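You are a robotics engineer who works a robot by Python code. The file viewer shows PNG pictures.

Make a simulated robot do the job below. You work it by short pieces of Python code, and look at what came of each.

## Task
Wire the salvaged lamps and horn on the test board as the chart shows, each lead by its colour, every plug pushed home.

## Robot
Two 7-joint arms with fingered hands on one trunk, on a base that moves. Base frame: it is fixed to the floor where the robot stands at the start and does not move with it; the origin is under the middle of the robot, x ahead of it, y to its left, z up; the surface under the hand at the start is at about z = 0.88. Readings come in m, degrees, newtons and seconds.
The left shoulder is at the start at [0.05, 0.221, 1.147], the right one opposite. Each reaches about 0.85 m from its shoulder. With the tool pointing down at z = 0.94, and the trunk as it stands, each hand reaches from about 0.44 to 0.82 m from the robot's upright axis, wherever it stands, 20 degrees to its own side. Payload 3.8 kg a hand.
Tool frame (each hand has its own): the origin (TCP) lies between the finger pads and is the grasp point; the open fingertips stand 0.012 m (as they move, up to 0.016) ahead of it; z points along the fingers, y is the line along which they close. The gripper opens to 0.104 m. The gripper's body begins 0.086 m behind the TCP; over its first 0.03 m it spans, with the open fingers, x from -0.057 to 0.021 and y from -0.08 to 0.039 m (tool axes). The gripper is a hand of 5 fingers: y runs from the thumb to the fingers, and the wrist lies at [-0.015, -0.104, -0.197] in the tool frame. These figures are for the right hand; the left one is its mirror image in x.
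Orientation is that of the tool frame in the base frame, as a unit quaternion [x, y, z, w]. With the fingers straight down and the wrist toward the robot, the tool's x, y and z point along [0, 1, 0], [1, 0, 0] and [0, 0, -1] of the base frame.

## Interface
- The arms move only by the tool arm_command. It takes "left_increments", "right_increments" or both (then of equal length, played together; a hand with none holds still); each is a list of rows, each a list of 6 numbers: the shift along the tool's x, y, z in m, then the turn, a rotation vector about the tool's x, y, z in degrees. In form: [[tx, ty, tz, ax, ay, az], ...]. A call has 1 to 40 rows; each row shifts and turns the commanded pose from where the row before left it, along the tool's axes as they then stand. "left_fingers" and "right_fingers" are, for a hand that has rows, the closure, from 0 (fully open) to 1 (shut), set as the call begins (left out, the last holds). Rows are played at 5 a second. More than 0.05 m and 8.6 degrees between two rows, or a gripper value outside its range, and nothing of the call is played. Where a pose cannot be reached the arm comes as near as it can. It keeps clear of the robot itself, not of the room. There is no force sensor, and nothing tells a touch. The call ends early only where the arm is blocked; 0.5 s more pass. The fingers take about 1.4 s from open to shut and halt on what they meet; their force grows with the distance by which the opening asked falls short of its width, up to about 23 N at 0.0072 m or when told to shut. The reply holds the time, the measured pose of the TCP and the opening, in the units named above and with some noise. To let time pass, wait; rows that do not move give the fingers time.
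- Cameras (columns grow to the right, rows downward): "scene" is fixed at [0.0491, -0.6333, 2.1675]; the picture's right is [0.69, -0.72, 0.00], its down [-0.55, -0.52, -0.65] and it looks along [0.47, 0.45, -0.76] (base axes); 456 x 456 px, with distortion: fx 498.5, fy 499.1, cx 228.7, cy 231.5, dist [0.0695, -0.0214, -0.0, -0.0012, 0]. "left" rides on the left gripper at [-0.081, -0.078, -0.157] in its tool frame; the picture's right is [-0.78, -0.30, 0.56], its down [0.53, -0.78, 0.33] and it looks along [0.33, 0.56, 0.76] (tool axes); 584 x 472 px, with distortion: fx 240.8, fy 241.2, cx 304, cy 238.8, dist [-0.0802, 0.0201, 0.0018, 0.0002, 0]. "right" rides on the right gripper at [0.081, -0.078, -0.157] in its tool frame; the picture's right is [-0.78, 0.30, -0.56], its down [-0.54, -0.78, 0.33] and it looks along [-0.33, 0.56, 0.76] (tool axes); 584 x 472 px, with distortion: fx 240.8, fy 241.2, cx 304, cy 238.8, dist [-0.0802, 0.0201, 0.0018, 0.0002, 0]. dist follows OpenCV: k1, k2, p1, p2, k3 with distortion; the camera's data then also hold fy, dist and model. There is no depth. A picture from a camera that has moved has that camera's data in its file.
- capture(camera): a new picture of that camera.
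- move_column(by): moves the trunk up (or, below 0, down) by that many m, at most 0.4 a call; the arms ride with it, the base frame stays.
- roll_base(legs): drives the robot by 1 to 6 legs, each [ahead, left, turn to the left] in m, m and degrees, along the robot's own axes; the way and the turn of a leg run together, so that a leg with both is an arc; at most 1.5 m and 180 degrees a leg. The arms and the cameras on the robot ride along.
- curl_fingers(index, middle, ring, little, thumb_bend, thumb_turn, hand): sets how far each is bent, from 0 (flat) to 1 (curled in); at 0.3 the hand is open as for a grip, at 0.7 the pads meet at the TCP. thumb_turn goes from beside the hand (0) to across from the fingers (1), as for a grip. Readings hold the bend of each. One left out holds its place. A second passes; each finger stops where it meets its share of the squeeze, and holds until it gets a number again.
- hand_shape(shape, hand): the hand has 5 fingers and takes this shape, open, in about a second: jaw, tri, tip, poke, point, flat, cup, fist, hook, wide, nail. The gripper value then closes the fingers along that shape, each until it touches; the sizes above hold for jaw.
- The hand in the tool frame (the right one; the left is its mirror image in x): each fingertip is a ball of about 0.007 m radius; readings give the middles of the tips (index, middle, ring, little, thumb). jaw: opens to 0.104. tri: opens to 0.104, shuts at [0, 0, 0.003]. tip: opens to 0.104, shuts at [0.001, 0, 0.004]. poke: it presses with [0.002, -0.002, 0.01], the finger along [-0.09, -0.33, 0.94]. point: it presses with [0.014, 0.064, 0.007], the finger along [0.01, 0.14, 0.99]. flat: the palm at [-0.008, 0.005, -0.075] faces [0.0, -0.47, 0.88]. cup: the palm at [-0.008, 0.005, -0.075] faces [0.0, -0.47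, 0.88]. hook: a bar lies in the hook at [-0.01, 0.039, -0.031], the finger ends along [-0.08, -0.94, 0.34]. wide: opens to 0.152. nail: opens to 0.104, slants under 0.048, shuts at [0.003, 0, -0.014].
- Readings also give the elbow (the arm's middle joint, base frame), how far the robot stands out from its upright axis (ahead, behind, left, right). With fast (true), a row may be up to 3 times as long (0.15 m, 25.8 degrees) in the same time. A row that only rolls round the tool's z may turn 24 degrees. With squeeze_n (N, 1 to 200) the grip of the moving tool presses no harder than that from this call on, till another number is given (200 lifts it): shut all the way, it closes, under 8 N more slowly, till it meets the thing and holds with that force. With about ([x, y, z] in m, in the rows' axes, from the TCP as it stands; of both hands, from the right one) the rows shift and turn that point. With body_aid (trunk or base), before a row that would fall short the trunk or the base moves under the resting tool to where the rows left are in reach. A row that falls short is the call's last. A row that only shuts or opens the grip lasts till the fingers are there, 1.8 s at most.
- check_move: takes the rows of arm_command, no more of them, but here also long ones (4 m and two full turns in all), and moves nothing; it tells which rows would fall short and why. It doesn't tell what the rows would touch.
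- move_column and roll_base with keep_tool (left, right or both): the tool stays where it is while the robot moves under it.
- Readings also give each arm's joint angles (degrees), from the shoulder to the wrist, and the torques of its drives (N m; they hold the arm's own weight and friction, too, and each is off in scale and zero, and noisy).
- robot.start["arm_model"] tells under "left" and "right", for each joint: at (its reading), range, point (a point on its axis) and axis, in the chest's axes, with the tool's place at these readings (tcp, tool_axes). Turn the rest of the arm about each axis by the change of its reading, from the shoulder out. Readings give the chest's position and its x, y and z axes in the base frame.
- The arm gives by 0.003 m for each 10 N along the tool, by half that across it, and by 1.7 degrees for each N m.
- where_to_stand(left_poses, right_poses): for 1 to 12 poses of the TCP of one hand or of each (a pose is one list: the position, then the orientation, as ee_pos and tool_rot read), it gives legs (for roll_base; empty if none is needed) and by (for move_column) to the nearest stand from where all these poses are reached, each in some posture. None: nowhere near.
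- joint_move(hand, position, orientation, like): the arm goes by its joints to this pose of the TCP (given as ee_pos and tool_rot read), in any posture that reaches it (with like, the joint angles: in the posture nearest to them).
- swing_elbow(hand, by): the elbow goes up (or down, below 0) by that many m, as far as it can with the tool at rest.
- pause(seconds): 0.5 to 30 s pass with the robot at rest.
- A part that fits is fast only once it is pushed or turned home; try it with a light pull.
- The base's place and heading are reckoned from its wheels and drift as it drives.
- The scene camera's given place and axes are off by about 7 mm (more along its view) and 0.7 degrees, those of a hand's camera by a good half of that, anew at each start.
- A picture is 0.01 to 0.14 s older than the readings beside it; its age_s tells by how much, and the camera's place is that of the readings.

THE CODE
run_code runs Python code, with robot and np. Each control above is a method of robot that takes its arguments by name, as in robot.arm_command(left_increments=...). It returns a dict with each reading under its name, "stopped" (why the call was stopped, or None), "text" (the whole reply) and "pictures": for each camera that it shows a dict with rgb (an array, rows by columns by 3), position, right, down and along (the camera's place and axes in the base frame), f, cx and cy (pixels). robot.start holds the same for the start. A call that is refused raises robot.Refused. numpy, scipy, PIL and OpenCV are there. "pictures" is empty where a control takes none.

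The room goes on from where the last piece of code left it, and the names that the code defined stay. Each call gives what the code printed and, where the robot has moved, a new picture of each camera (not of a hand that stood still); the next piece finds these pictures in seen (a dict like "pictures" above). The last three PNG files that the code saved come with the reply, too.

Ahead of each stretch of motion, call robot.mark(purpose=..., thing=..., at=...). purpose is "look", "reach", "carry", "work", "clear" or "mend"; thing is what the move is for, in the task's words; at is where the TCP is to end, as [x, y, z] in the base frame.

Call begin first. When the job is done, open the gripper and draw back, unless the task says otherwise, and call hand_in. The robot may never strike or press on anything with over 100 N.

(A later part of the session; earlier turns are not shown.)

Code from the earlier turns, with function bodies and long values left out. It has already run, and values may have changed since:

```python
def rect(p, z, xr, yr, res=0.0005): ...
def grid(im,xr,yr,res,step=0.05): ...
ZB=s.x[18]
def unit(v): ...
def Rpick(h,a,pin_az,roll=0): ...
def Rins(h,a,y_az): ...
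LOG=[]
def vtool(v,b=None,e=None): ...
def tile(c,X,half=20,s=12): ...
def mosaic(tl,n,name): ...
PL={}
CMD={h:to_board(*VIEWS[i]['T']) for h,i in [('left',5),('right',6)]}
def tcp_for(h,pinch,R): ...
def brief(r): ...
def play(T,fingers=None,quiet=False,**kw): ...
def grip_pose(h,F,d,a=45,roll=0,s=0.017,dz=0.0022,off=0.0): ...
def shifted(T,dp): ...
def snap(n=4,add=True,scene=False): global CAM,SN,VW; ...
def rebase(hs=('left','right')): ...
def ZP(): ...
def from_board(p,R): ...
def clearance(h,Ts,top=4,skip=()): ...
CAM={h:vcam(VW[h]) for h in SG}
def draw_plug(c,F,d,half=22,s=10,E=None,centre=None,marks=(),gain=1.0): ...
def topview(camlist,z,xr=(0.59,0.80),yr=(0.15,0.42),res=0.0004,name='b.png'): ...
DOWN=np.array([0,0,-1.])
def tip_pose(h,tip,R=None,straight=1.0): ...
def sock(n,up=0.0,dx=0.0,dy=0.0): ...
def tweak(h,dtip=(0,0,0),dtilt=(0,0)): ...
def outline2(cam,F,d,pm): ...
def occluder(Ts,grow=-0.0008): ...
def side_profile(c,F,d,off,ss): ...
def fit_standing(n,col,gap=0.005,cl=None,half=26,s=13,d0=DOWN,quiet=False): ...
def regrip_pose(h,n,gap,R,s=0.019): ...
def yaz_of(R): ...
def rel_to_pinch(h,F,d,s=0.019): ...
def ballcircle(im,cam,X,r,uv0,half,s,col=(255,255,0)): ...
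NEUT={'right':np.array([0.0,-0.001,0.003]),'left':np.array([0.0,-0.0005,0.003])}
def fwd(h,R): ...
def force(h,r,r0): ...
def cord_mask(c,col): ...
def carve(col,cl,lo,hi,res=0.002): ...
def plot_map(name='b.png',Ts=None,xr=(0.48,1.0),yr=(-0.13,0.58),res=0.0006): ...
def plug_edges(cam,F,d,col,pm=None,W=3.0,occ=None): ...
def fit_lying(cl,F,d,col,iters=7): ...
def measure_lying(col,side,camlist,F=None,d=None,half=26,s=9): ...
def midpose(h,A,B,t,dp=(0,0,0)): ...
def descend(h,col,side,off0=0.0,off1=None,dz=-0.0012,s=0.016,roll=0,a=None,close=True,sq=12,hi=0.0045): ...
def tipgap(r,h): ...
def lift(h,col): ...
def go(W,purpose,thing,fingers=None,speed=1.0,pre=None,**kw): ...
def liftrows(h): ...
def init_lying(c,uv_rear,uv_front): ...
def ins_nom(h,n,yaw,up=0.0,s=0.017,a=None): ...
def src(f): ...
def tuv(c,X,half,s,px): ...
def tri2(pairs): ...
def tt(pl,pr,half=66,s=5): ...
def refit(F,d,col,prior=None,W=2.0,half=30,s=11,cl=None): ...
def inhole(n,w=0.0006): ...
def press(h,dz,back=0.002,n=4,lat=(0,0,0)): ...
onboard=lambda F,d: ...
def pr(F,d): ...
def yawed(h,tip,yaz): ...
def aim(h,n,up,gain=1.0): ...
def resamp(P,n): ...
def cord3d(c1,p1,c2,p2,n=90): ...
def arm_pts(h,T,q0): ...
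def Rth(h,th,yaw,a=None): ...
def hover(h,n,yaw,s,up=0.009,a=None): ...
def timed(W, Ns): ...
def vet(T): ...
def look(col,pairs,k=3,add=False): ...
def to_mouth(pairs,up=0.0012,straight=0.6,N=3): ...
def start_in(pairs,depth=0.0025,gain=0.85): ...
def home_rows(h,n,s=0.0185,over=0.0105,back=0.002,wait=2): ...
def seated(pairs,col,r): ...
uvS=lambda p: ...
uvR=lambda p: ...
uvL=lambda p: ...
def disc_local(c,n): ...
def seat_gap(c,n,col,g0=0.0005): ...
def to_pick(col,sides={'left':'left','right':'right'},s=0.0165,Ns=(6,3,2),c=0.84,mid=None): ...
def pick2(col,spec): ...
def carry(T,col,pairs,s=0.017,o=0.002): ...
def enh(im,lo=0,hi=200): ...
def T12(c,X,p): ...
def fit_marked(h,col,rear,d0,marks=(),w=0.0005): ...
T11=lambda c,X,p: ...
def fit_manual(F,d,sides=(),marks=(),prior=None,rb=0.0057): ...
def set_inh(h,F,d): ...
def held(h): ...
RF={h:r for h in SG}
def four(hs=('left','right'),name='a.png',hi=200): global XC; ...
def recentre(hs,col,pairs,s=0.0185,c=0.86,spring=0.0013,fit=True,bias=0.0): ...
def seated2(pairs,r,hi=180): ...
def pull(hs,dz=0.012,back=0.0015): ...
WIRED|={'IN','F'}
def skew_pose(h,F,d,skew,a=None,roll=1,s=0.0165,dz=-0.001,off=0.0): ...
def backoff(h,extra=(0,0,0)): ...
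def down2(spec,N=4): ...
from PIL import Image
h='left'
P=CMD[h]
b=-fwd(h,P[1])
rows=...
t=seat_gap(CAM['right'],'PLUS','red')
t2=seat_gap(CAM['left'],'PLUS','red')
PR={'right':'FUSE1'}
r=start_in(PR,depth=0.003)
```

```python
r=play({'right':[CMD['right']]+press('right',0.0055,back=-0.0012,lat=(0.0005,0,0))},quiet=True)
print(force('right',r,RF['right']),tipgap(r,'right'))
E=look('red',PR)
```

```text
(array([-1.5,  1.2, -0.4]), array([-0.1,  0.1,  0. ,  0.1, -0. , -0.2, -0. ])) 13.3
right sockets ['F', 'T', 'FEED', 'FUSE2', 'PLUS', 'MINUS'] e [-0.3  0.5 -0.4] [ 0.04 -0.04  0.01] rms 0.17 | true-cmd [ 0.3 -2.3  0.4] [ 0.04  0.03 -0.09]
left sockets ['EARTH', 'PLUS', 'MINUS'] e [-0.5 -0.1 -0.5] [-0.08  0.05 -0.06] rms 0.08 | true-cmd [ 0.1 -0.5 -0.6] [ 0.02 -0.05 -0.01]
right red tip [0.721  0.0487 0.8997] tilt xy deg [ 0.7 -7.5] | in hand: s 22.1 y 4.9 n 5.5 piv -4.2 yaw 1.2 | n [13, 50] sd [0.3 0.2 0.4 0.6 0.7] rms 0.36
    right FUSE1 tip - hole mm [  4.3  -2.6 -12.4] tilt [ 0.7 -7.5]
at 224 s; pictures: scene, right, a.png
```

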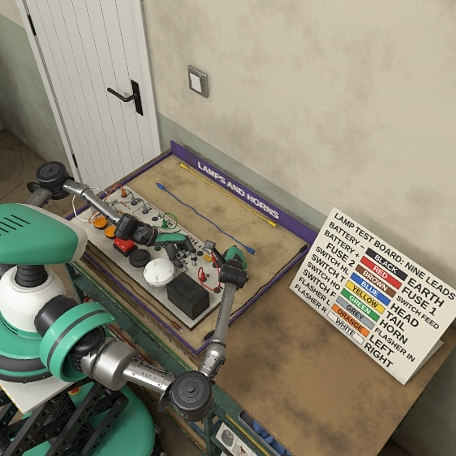

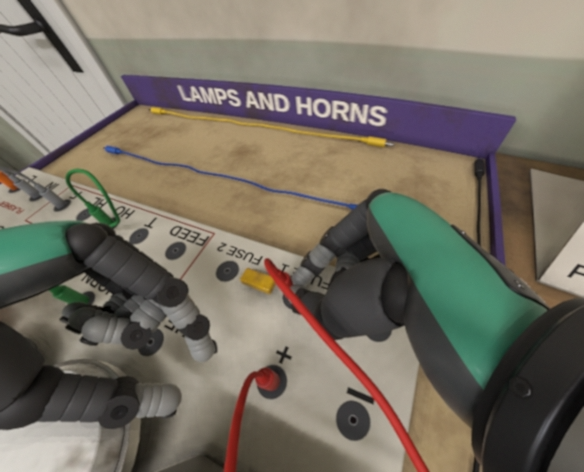

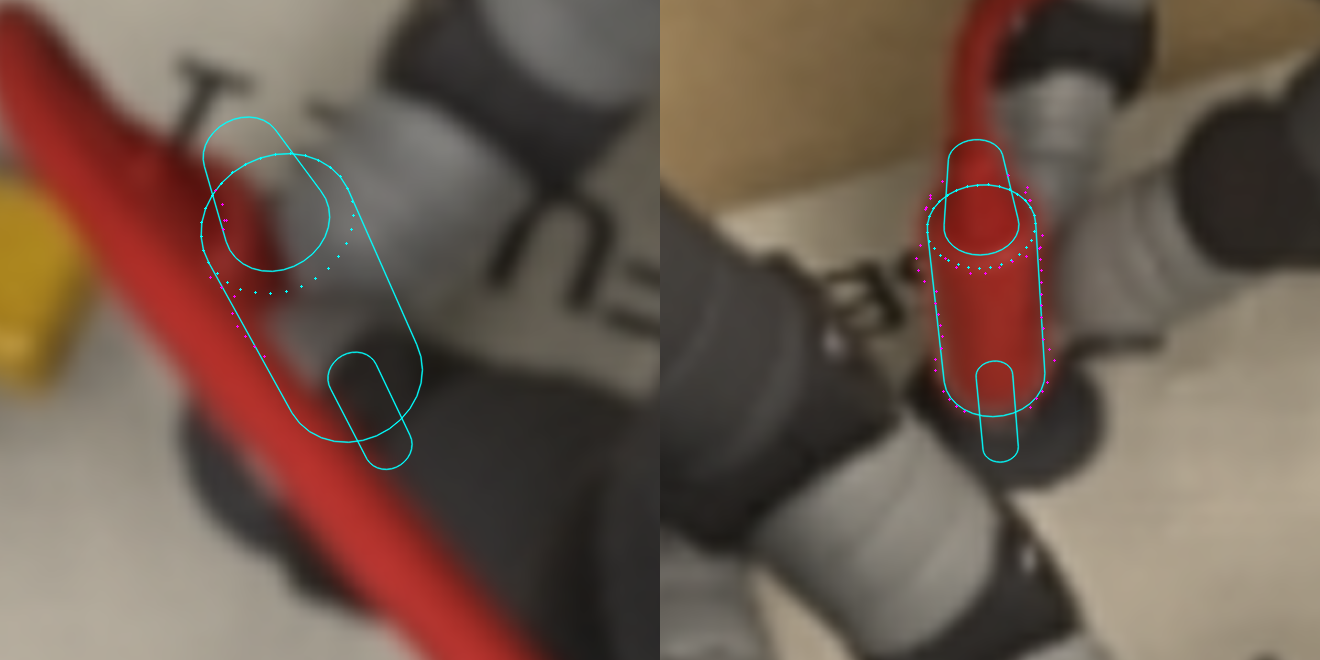

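```python
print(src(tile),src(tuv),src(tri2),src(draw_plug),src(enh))
X0=sock('FUSE1',0.022)+[0,0.004,0]
d0=unit(np.array([0.0,-0.2,-1])); F0=sock('FUSE1',-0.002)-d0*0.011
F,d,tl=refit(F0,d0,'red',inhole('FUSE1',0.0005),cl=[CAM['left']])
tl=[enh(draw_plug(CAM[c],F,d,36,9),hi=190) for c in ('left','right')]
mosaic(tl,2,'a.png')
print('gap',(F[2]-ZB)*1e3); rel_to_pinch('right',F,d,0.0185)
```

```text
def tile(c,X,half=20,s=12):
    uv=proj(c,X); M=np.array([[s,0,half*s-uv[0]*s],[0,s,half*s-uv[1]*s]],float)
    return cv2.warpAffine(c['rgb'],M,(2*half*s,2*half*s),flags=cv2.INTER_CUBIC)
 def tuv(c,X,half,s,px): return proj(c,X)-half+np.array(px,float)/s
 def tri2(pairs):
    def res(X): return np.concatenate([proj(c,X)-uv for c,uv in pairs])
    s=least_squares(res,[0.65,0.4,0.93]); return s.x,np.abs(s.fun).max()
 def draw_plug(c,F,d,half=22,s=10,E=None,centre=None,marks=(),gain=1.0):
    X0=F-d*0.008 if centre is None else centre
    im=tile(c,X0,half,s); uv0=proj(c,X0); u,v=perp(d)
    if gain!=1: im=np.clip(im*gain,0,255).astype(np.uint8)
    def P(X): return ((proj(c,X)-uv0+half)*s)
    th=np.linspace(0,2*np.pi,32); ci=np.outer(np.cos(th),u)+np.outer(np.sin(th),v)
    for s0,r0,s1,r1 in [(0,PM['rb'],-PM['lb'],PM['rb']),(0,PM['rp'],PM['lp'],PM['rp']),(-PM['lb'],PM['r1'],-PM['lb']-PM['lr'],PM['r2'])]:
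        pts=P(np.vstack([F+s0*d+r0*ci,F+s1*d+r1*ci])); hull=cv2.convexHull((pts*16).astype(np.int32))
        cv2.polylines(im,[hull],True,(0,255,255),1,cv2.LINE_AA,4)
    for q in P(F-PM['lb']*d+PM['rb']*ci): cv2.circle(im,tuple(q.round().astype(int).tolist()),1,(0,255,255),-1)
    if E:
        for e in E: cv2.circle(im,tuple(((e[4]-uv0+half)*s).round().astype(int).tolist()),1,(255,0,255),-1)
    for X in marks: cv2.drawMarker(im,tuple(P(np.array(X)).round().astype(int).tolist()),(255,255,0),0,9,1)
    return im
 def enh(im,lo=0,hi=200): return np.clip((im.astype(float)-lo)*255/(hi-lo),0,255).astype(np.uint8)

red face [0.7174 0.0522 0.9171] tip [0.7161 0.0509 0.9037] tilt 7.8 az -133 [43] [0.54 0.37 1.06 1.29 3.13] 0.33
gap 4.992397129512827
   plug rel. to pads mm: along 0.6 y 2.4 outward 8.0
at 224 s; pictures: a.png
```

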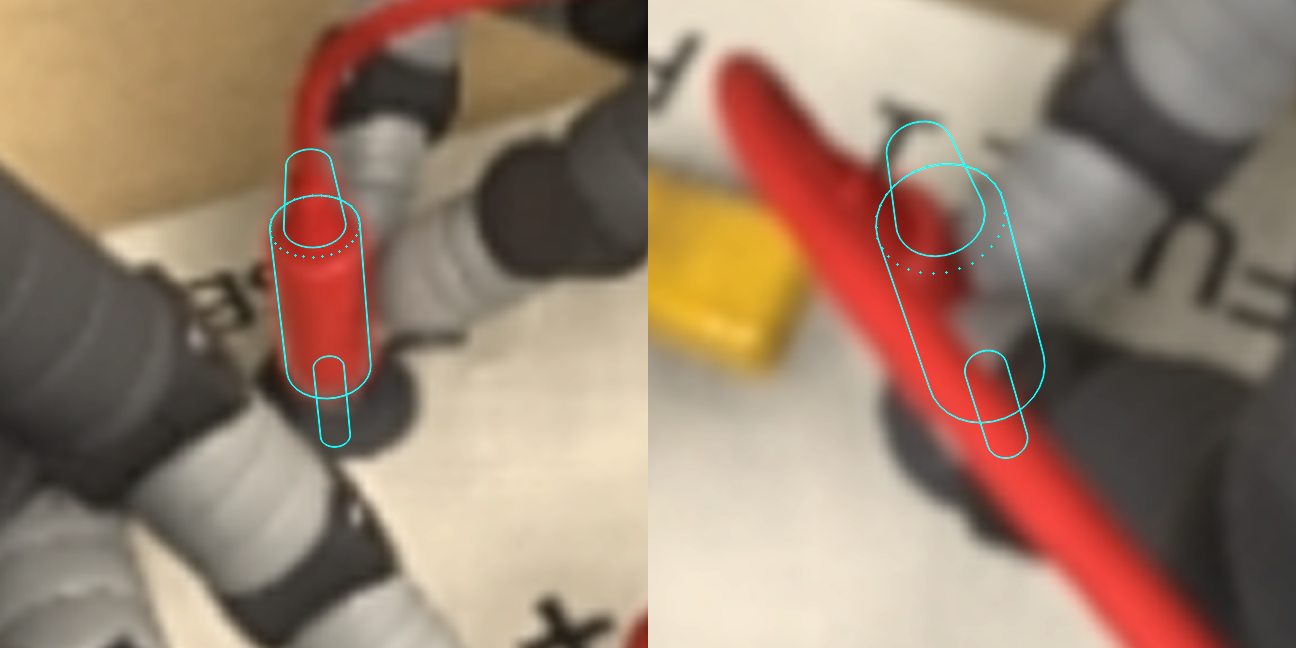

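```python
Xc=F-d*0.008; L=lambda px:tuv(CAM['left'],Xc,36,9,px); Rr_=lambda px:tuv(CAM['right'],Xc,36,9,px)
cl,cr=CAM['left'],CAM['right']
F2,d2=fit_manual(F,d,sides=[(cl,L((266,245))),(cl,L((360,240))),(cl,L((286,372))),(cl,L((373,362))),(cr,Rr_((321,268)))],
   marks=[(cl,0.0,L((330,367)),0.7),(cr,-0.0252,Rr_((250,238)),1.5),(cl,-0.0252,L((312,236)),1.0)],prior=inhole('FUSE1',0.0005))
print(F2,np.degrees(d2[:2]),'gap',(F2[2]-ZB)*1e3); rel_to_pinch('right',F2,d2,0.0185)
mosaic([enh(draw_plug(CAM[c],F2,d2,36,9,centre=Xc),hi=190) for c in ('left','right')],2,'a.png')
```

```text
res [-0.4 -0.5 -0.3 -0.  -1.  -0.2 -0.7 -1.6  0.8  0.2  1.1 -0.8  0. ]
[0.7156 0.0532 0.9202] [ 3.5256 -9.9065] gap 8.084267148191548
   plug rel. to pads mm: along -3.4 y -2.0 outward 10.2
at 224 s; pictures: a.png
```

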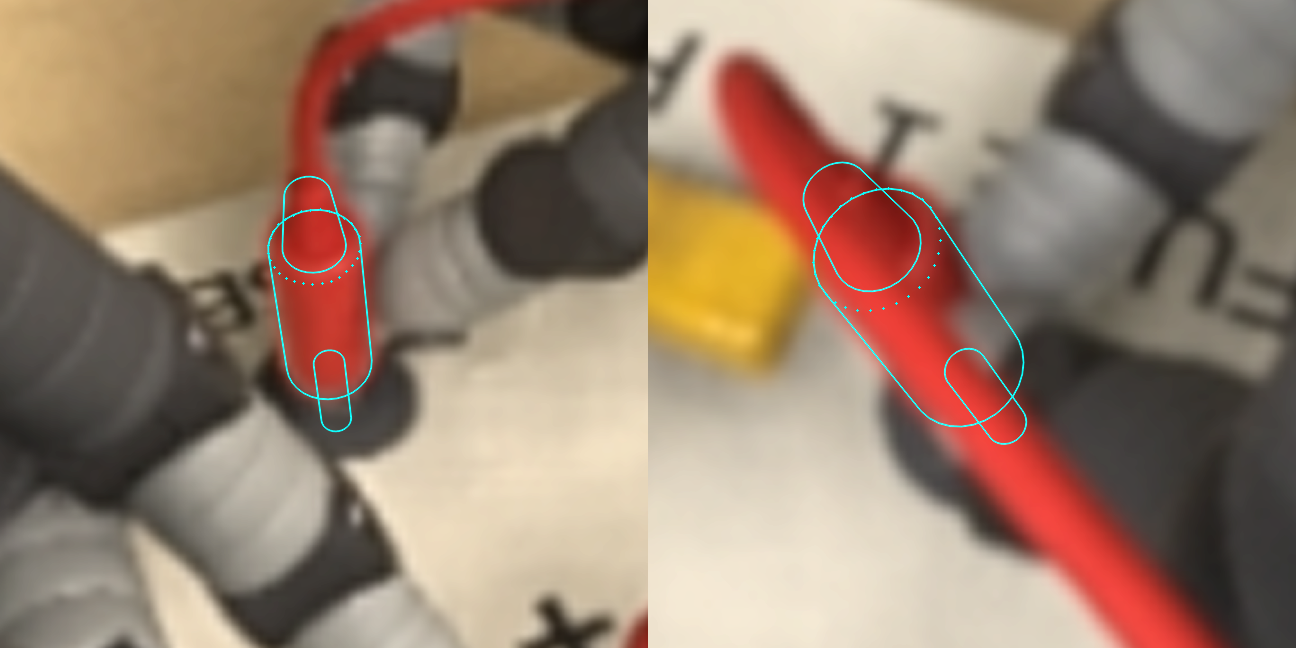

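```python
dm=unit(d2*0.25+DOWN*0.75)
ST={'right':(sock('FUSE1',-0.002)-dm*0.0098,dm)}
rebase(['right'])
robot.mark(purpose='mend',thing='regrip red plug in FUSE 1',at=[float(v) for v in from_board(*shifted(CMD['right'],[0,0.006,0.002]))[0]])
r=recentre(['right'],'red',PR,c=0.85,spring=0.0,fit=True)
```

```text
right sockets ['T', 'FEED', 'FUSE2', 'PLUS', 'MINUS'] e [ 0.3 -0.7 -0.3] [ 0.05 -0.06 -0.  ] rms 0.19 | true-cmd [-0.3  1.2 -0.7] [-0.01 -0.04  0.01]
left sockets ['PLUS', 'MINUS'] e [-0.8  0.  -0.1] [-0.05  0.01  0.07] rms 0.04 | true-cmd [-0.1 -0.2 -0.2] [ 0.04 -0.09  0.11]
red face [0.7152 0.0507 0.9217] tip [0.7159 0.0518 0.9083] tilt 5.5 az 59 [36, 27] [0.53 0.2  0.37 0.55 1.3 ] 0.53
   gap 9.6 tips 30.8
   plug rel. to pads mm: along -2.9 y -2.1 outward -4.3
at 226 s; pictures: scene, right, a.png
```

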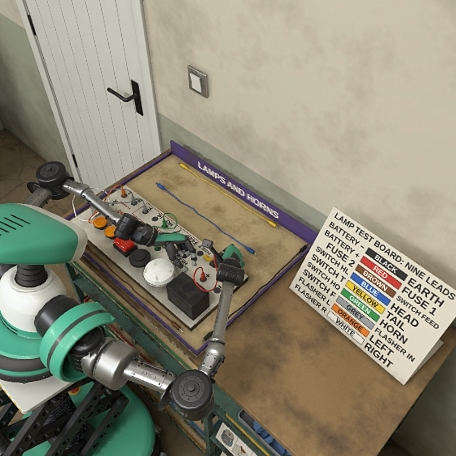

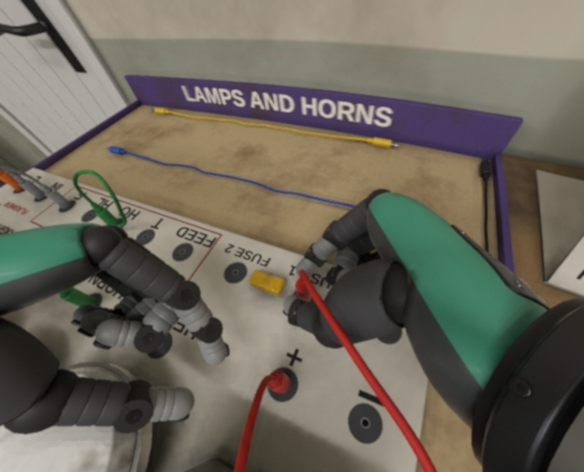

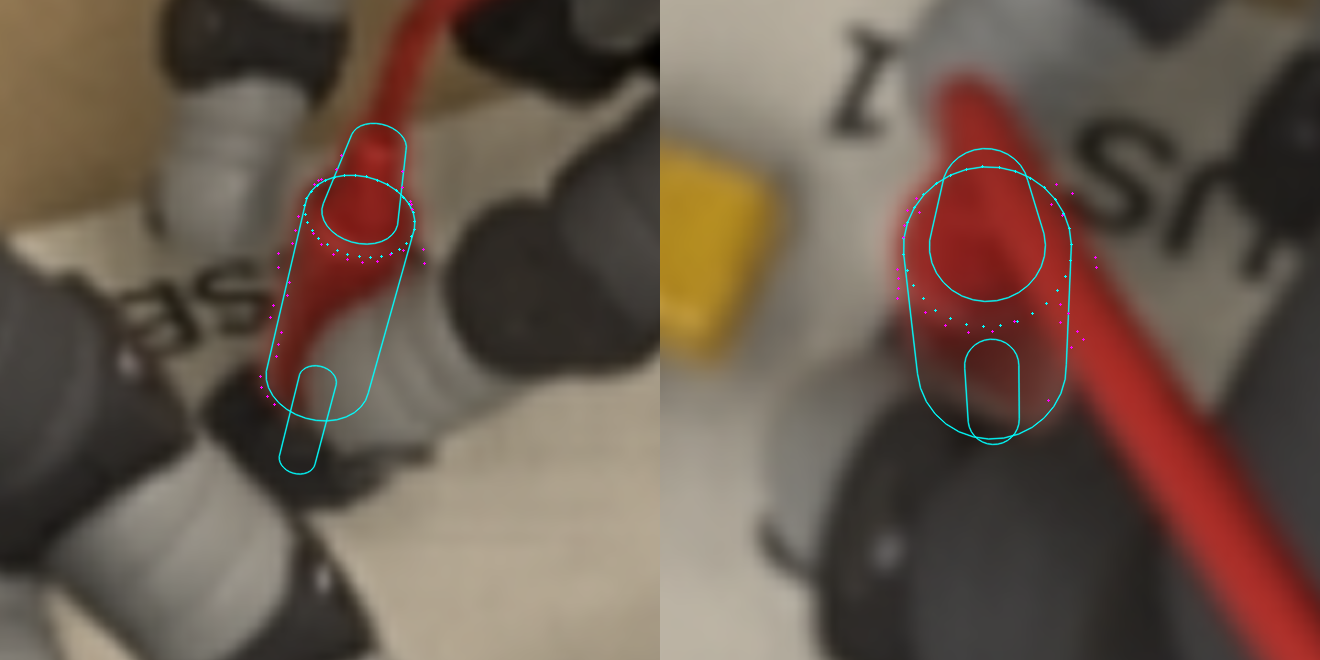

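```python
h='right'; F,d=ST[h]; p,R=vtool(VW[h]); X=F-d*0.018-(p+R@NEUT[h]); X=X-R[:,1]*(X@R[:,1])*0.4+fwd(h,R)*0.0003
print(X*1e3)
G=shifted(CMD[h],X)
r=play({h:[CMD[h],midpose(h,CMD[h],G,0.6),G]},quiet=True); snap(add=False); RF[h]=r
F,d,tl=refit(F,d,'red',inhole('FUSE1',0.0003)); ST[h]=(F,d); print('gap',(F[2]-ZB)*1e3); rel_to_pinch(h,F,d,0.0185); mosaic(tl,2,'a.png')
```

```text
[-0.7735 -4.2362  1.9519]
right sockets ['FEED', 'FUSE2', 'PLUS', 'MINUS'] e [-0.2  0.1 -0.2] [ 0.16 -0.03 -0.04] rms 0.2 | true-cmd [-0.6  1.6 -0.2] [ 0.1  -0.03 -0.06]
left sockets ['PLUS', 'MINUS'] e [-0.8  0.1 -0.1] [-0.05  0.01  0.07] rms 0.04 | true-cmd [-0.2 -0.1 -0.1] [ 0.04 -0.09  0.11]
red face [0.7156 0.0507 0.9215] tip [0.7166 0.0518 0.908 ] tilt 6.3 az 49 [38, 26] [0.25 0.18 0.35 0.52 0.67] 0.54
gap 9.376084052343803
   plug rel. to pads mm: along 0.2 y -0.7 outward -0.7
at 227 s; pictures: scene, right, a.png
```

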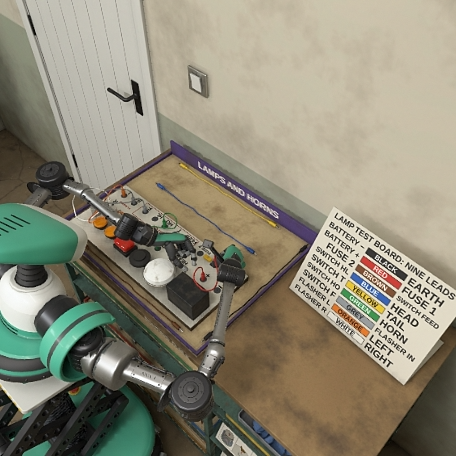

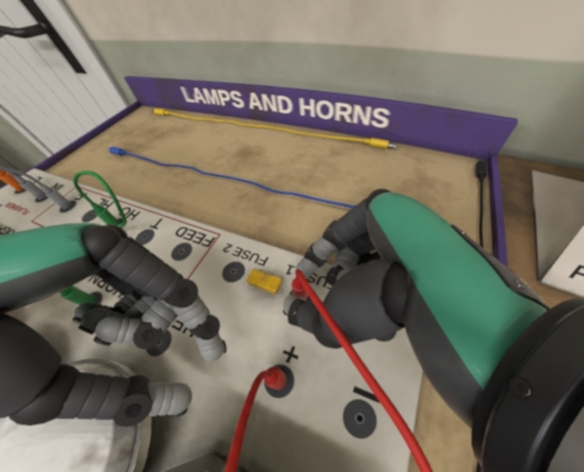

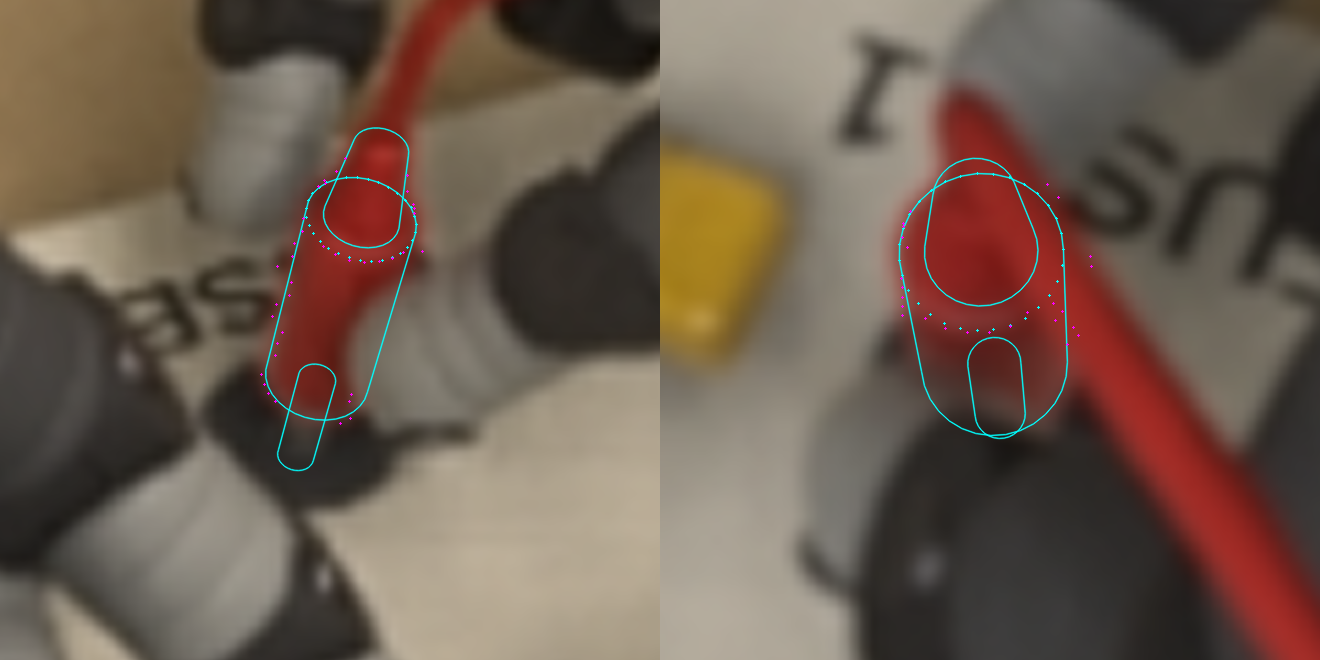

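```python
h='right'; f_=fwd(h,CMD[h][1])
rows=[CMD[h]]+[shifted(x,-f_*0.0009) for x in home_rows(h,'FUSE1',back=0.0012,wait=3)]
robot.mark(purpose='work',thing='red plug home in FUSE 1',at=[float(v) for v in from_board(*rows[-1])[0]])
r=play({h:rows},{h:1.0},squeeze_n=20)
seated2(PR,r)
```

```text
t 229.6 stopped None chest [0.2059, 0.2478, 1.0648]
right pos [0.7183 0.0509 0.9305] err mm [-0.3  4.3  7.8] deg 0.64 open 0.0042 q [98, 78, -80, 110, -75, 44, -145] elbow [0.34, -0.25, 1.05] tips [0.0014, 0.009, 0.0043] [0.0032, -0.0112, 0.0026]
left pos [0.6365 0.085  0.9587] err mm [ 0.8  0.7 -0.7] deg 0.08 open 0.0154 q [110, 25, -88, 116, 52, -56, 111] elbow [0.52, 0.56, 1.08] tips [-0.0008, 0.0153, 0.0044] [0.0004, -0.0164, 0.003]
right sockets ['T', 'FEED', 'FUSE2', 'PLUS', 'MINUS'] e [ 0.2 -0.9 -0.3] [ 0.02 -0.03 -0.02] rms 0.19 | true-cmd [0.1 2.3 6.9] [ 0.29 -0.63 -0.03]
left sockets ['PLUS', 'MINUS'] e [-1.   0.1  0.1] [-0.05  0.02  0.02] rms 0.03 | true-cmd [-0.8  0.4 -0.2] [-0.05 -0.06  0.04]
   FUSE1 tips 20.4 force [  0.   -0.9 -13.2]
   plug rel. to pads mm: along -3.2 y -0.7 outward 0.7
at 230 s; pictures: scene, right, a.png
```

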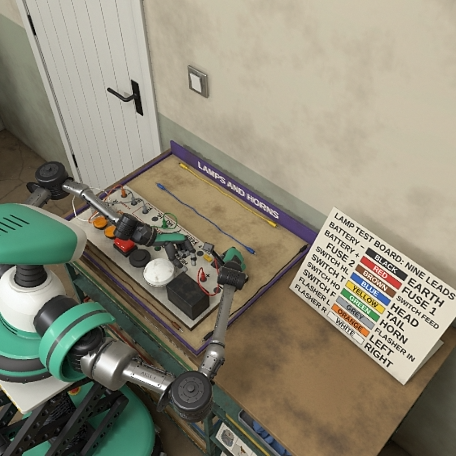

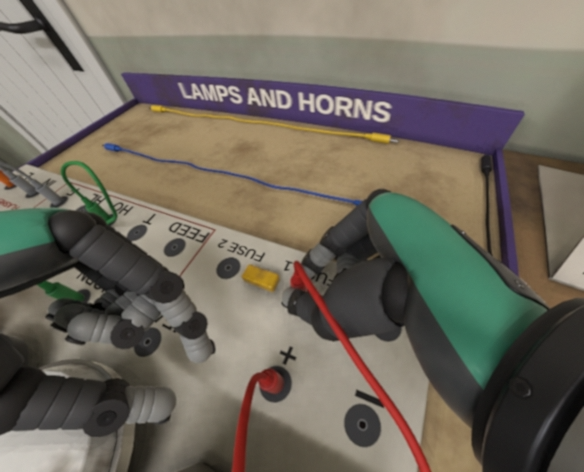

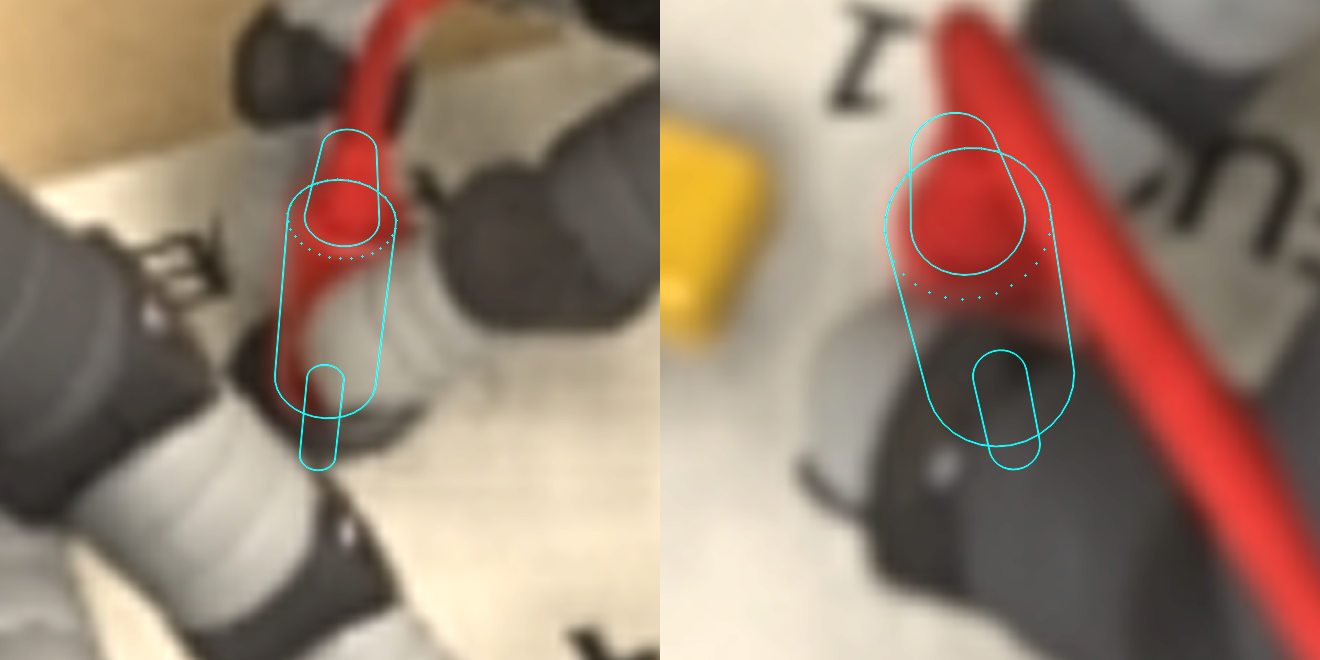

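```python
robot.mark(purpose='work',thing='light pull on red plug in FUSE 1',at=[float(v) for v in from_board(*shifted(CMD['right'],[0,0,0.014]))[0]])
r=pull(['right'],0.0135,0.001)
seated2(PR,r)
brief(r)
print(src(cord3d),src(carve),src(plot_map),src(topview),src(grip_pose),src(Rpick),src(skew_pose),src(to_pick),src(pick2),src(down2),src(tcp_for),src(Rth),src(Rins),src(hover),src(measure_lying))
```

```text
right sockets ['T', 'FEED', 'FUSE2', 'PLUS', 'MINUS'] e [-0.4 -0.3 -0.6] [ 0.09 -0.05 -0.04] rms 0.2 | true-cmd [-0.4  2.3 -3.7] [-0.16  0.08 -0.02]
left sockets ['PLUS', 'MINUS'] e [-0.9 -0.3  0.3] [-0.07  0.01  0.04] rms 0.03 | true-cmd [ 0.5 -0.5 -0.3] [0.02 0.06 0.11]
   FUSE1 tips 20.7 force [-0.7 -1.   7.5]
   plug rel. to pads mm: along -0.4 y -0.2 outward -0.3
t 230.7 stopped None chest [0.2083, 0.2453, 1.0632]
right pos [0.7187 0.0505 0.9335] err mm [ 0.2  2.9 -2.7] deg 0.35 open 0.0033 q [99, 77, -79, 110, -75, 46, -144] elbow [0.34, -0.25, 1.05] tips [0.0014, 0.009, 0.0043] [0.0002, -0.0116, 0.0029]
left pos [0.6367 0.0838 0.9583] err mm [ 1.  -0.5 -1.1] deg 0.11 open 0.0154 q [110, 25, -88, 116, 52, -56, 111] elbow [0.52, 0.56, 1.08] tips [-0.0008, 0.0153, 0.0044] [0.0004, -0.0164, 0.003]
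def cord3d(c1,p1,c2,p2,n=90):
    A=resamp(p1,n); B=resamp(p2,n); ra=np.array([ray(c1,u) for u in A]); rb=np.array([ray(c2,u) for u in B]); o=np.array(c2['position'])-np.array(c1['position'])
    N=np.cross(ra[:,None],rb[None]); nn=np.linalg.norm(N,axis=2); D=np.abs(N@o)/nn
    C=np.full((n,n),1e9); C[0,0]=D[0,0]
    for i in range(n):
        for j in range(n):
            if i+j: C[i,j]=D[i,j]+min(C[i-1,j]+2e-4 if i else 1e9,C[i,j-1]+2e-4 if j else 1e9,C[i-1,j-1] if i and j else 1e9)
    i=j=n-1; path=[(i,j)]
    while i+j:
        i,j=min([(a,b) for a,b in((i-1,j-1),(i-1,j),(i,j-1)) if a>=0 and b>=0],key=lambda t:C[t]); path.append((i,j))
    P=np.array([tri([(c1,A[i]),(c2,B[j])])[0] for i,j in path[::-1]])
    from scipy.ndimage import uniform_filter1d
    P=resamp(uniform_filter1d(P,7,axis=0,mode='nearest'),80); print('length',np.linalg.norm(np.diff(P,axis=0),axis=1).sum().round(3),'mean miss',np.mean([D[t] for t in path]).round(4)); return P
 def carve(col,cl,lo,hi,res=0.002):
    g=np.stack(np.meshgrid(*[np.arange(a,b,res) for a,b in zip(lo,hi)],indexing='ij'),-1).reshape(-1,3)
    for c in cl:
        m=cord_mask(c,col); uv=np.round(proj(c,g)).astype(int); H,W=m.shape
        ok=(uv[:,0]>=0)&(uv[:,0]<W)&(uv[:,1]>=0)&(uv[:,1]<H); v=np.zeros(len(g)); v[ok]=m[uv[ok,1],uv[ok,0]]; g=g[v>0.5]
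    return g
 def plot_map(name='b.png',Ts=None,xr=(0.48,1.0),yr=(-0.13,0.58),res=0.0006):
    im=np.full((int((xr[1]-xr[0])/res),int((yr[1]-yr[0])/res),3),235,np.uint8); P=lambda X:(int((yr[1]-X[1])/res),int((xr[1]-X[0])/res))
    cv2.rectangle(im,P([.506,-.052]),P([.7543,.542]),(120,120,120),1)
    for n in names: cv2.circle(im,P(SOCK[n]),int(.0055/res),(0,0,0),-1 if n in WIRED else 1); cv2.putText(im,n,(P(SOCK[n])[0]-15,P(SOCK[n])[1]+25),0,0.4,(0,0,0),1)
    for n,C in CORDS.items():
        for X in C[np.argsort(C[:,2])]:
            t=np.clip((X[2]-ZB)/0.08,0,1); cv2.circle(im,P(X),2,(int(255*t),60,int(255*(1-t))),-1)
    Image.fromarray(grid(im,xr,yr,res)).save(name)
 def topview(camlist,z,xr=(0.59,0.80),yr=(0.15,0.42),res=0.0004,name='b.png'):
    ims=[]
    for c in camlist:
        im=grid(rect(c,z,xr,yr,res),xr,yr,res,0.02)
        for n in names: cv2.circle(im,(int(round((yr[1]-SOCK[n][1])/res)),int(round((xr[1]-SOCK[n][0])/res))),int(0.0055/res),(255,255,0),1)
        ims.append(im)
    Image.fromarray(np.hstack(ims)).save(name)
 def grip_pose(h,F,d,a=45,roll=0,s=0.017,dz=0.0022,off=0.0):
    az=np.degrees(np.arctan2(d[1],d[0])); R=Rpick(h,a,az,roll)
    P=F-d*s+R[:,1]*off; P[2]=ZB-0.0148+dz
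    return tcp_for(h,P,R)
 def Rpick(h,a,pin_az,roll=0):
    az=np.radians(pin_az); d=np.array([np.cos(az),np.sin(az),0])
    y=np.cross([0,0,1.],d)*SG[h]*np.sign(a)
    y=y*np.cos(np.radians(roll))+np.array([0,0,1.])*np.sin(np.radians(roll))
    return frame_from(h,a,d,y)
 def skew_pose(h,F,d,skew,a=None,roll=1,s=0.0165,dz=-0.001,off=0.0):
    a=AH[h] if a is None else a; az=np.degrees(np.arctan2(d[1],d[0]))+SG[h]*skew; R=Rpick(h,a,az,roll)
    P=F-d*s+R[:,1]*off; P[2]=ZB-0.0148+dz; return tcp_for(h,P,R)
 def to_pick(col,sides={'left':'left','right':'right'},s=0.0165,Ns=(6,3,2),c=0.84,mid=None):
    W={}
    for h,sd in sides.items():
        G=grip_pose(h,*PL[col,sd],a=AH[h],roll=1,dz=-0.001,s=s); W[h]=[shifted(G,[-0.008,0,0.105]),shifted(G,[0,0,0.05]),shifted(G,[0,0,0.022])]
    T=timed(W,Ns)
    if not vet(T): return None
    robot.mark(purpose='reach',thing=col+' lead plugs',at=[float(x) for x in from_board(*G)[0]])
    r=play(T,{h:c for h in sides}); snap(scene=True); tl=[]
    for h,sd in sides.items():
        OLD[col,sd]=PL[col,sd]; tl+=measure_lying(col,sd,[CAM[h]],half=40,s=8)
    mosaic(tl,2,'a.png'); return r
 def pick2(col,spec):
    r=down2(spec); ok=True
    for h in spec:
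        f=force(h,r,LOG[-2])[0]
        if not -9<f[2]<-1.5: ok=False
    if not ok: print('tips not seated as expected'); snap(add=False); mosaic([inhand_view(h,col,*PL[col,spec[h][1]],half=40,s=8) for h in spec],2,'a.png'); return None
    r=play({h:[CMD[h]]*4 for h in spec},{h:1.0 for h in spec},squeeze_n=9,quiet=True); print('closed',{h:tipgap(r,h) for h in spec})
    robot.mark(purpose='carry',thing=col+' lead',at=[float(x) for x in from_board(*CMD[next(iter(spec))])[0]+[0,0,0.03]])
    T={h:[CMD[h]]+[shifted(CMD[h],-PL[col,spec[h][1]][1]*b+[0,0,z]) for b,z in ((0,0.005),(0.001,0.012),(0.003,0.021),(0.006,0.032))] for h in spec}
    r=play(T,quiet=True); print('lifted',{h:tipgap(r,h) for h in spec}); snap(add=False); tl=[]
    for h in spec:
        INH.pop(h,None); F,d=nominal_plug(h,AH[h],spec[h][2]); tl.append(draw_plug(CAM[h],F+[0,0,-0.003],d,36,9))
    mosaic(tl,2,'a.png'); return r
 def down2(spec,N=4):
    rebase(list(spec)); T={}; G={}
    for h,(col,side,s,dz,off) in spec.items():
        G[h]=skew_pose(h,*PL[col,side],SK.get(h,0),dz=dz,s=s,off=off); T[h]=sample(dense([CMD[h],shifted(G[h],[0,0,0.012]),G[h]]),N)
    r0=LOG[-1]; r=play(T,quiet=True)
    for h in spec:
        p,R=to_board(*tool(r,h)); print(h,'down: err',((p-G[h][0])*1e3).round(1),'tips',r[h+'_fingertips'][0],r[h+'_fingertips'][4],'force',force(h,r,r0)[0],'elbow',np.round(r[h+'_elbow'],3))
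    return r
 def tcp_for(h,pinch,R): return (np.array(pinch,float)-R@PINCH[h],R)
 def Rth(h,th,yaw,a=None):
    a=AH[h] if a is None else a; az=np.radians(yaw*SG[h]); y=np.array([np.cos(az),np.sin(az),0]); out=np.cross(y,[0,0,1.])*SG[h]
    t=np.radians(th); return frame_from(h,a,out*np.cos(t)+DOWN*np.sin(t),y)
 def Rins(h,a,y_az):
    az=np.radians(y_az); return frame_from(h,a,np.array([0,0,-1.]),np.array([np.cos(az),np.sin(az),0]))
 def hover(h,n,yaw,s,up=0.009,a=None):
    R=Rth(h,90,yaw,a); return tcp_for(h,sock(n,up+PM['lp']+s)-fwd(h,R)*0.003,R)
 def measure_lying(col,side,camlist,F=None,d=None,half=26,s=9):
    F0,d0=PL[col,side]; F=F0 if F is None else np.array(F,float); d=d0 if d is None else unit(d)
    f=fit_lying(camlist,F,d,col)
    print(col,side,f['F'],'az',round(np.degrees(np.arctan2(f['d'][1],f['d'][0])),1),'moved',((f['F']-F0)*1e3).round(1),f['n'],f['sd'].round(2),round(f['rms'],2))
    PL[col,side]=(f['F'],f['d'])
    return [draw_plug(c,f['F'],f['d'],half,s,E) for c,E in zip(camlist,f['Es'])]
at 231 s; pictures: scene, a.png
```

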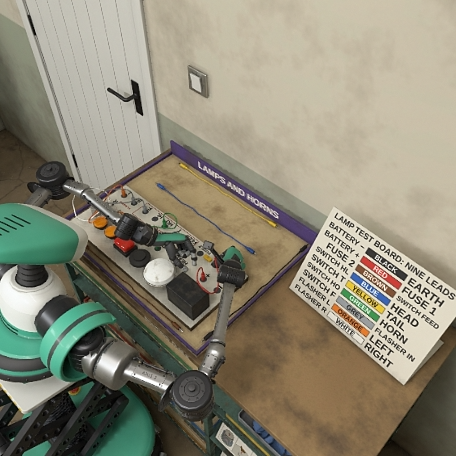

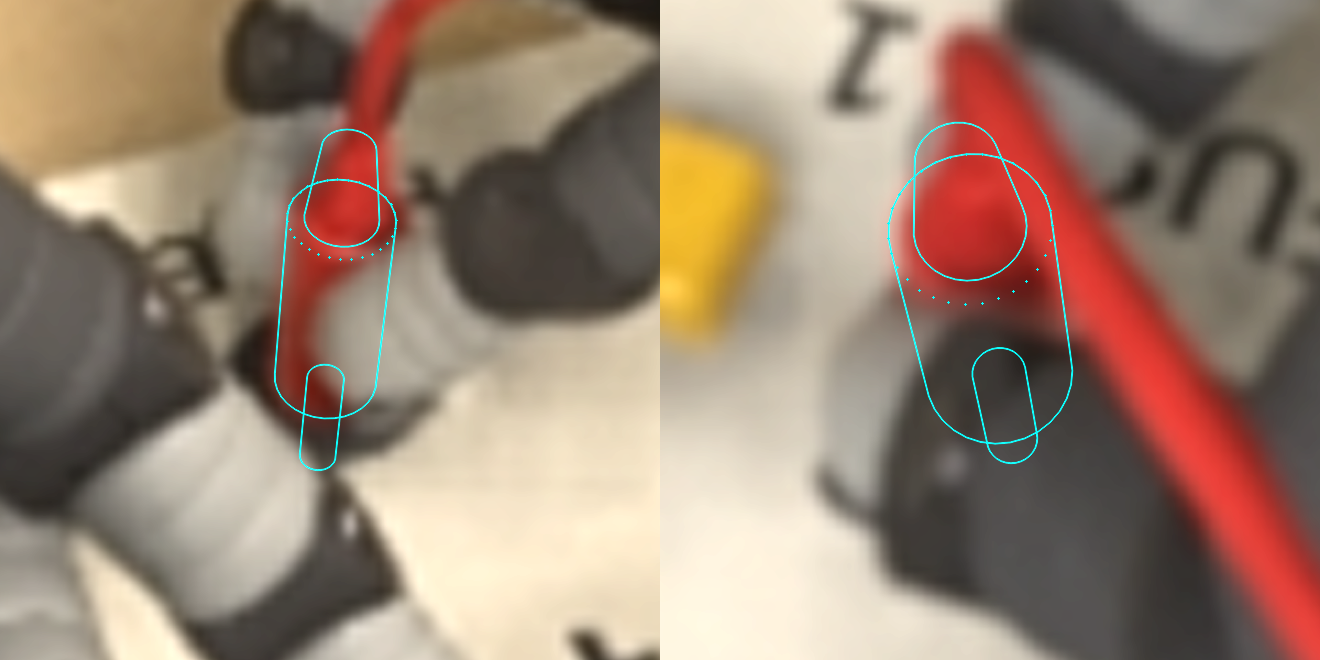

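```python
WIRED.add('FUSE1')
snap(add=False,scene=True)
zf=ZB-0.0205
xr=(0.80,1.04); yr=(-0.14,0.60); res=0.0005
ims=[grid(rect(CAM[c],zf+0.003,xr,yr,res),xr,yr,res,0.02) for c in ('right','left','scene')]
Image.fromarray(np.vstack(ims)).save('b.png')
Image.fromarray(np.hstack([SN['left']['rgb'],SN['right']['rgb']]).astype(np.uint8)).resize((2336,944),Image.LANCZOS).save('c.png')
Image.fromarray(SN['scene']['rgb'][200:330,120:280].astype(np.uint8)).resize((1280,1040),Image.LANCZOS).save('a.png')
print({k:(v[0].round(4),round(np.degrees(np.arctan2(v[1][1],v[1][0])))) for k,v in PL.items()})
```

```text
right sockets ['T', 'FEED', 'FUSE2', 'PLUS', 'MINUS'] e [-0.4 -0.3 -0.6] [ 0.08 -0.04 -0.04] rms 0.2 | true-cmd [-0.4  2.3 -3.7] [-0.16  0.08 -0.02]
left sockets ['PLUS', 'MINUS'] e [-0.9 -0.3  0.3] [-0.07  0.01  0.04] rms 0.03 | true-cmd [ 0.5 -0.5 -0.3] [0.02 0.06 0.11]
{('yellow', 'left'): (array([0.9799, 0.4958, 0.897 ]), 91), ('yellow', 'right'): (array([0.9879, 0.0285, 0.8966]), -89), ('red', 'left'): (array([0.9542, 0.4438, 0.8971]), 89), ('red', 'right'): (array([ 0.9558, -0.0244,  0.8971]), -89), ('grey', 'left'): (array([0.9197, 0.4455, 0.8971]), 89), ('grey', 'right'): (array([ 0.9203, -0.0232,  0.8971]), -89), ('orange', 'left'): (array([0.8729, 0.4955, 0.8971]), 90), ('orange', 'right'): (array([0.8723, 0.0288, 0.8971]), -90), ('blue', 'left'): (array([0.8462, 0.4748, 0.8971]), 90), ('blue', 'right'): (array([0.8469, 0.0072, 0.8971]), -90), ('white', 'left'): (array([0.8228, 0.5559, 0.8973]), 93), ('white', 'right'): (array([0.8131, 0.0789, 0.8972]), -88), ('green', 'left'): (array([0.8055, 0.5004, 0.8973]), 89), ('green', 'right'): (array([0.7976, 0.0281, 0.8964]), -80), ('brown', 'left'): (array([0.4855, 0.4455, 0.8967]), 91), ('brown', 'right'): (array([ 0.4864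, -0.0231,  0.8965]), -91), ('black', 'near'): (array([ 0.5153, -0.1027,  0.9007]), 179), ('black', 'far'): (array([ 0.9803, -0.1006,  0.9002]), 1)}
at 231 s; pictures: b.png, a.png
```

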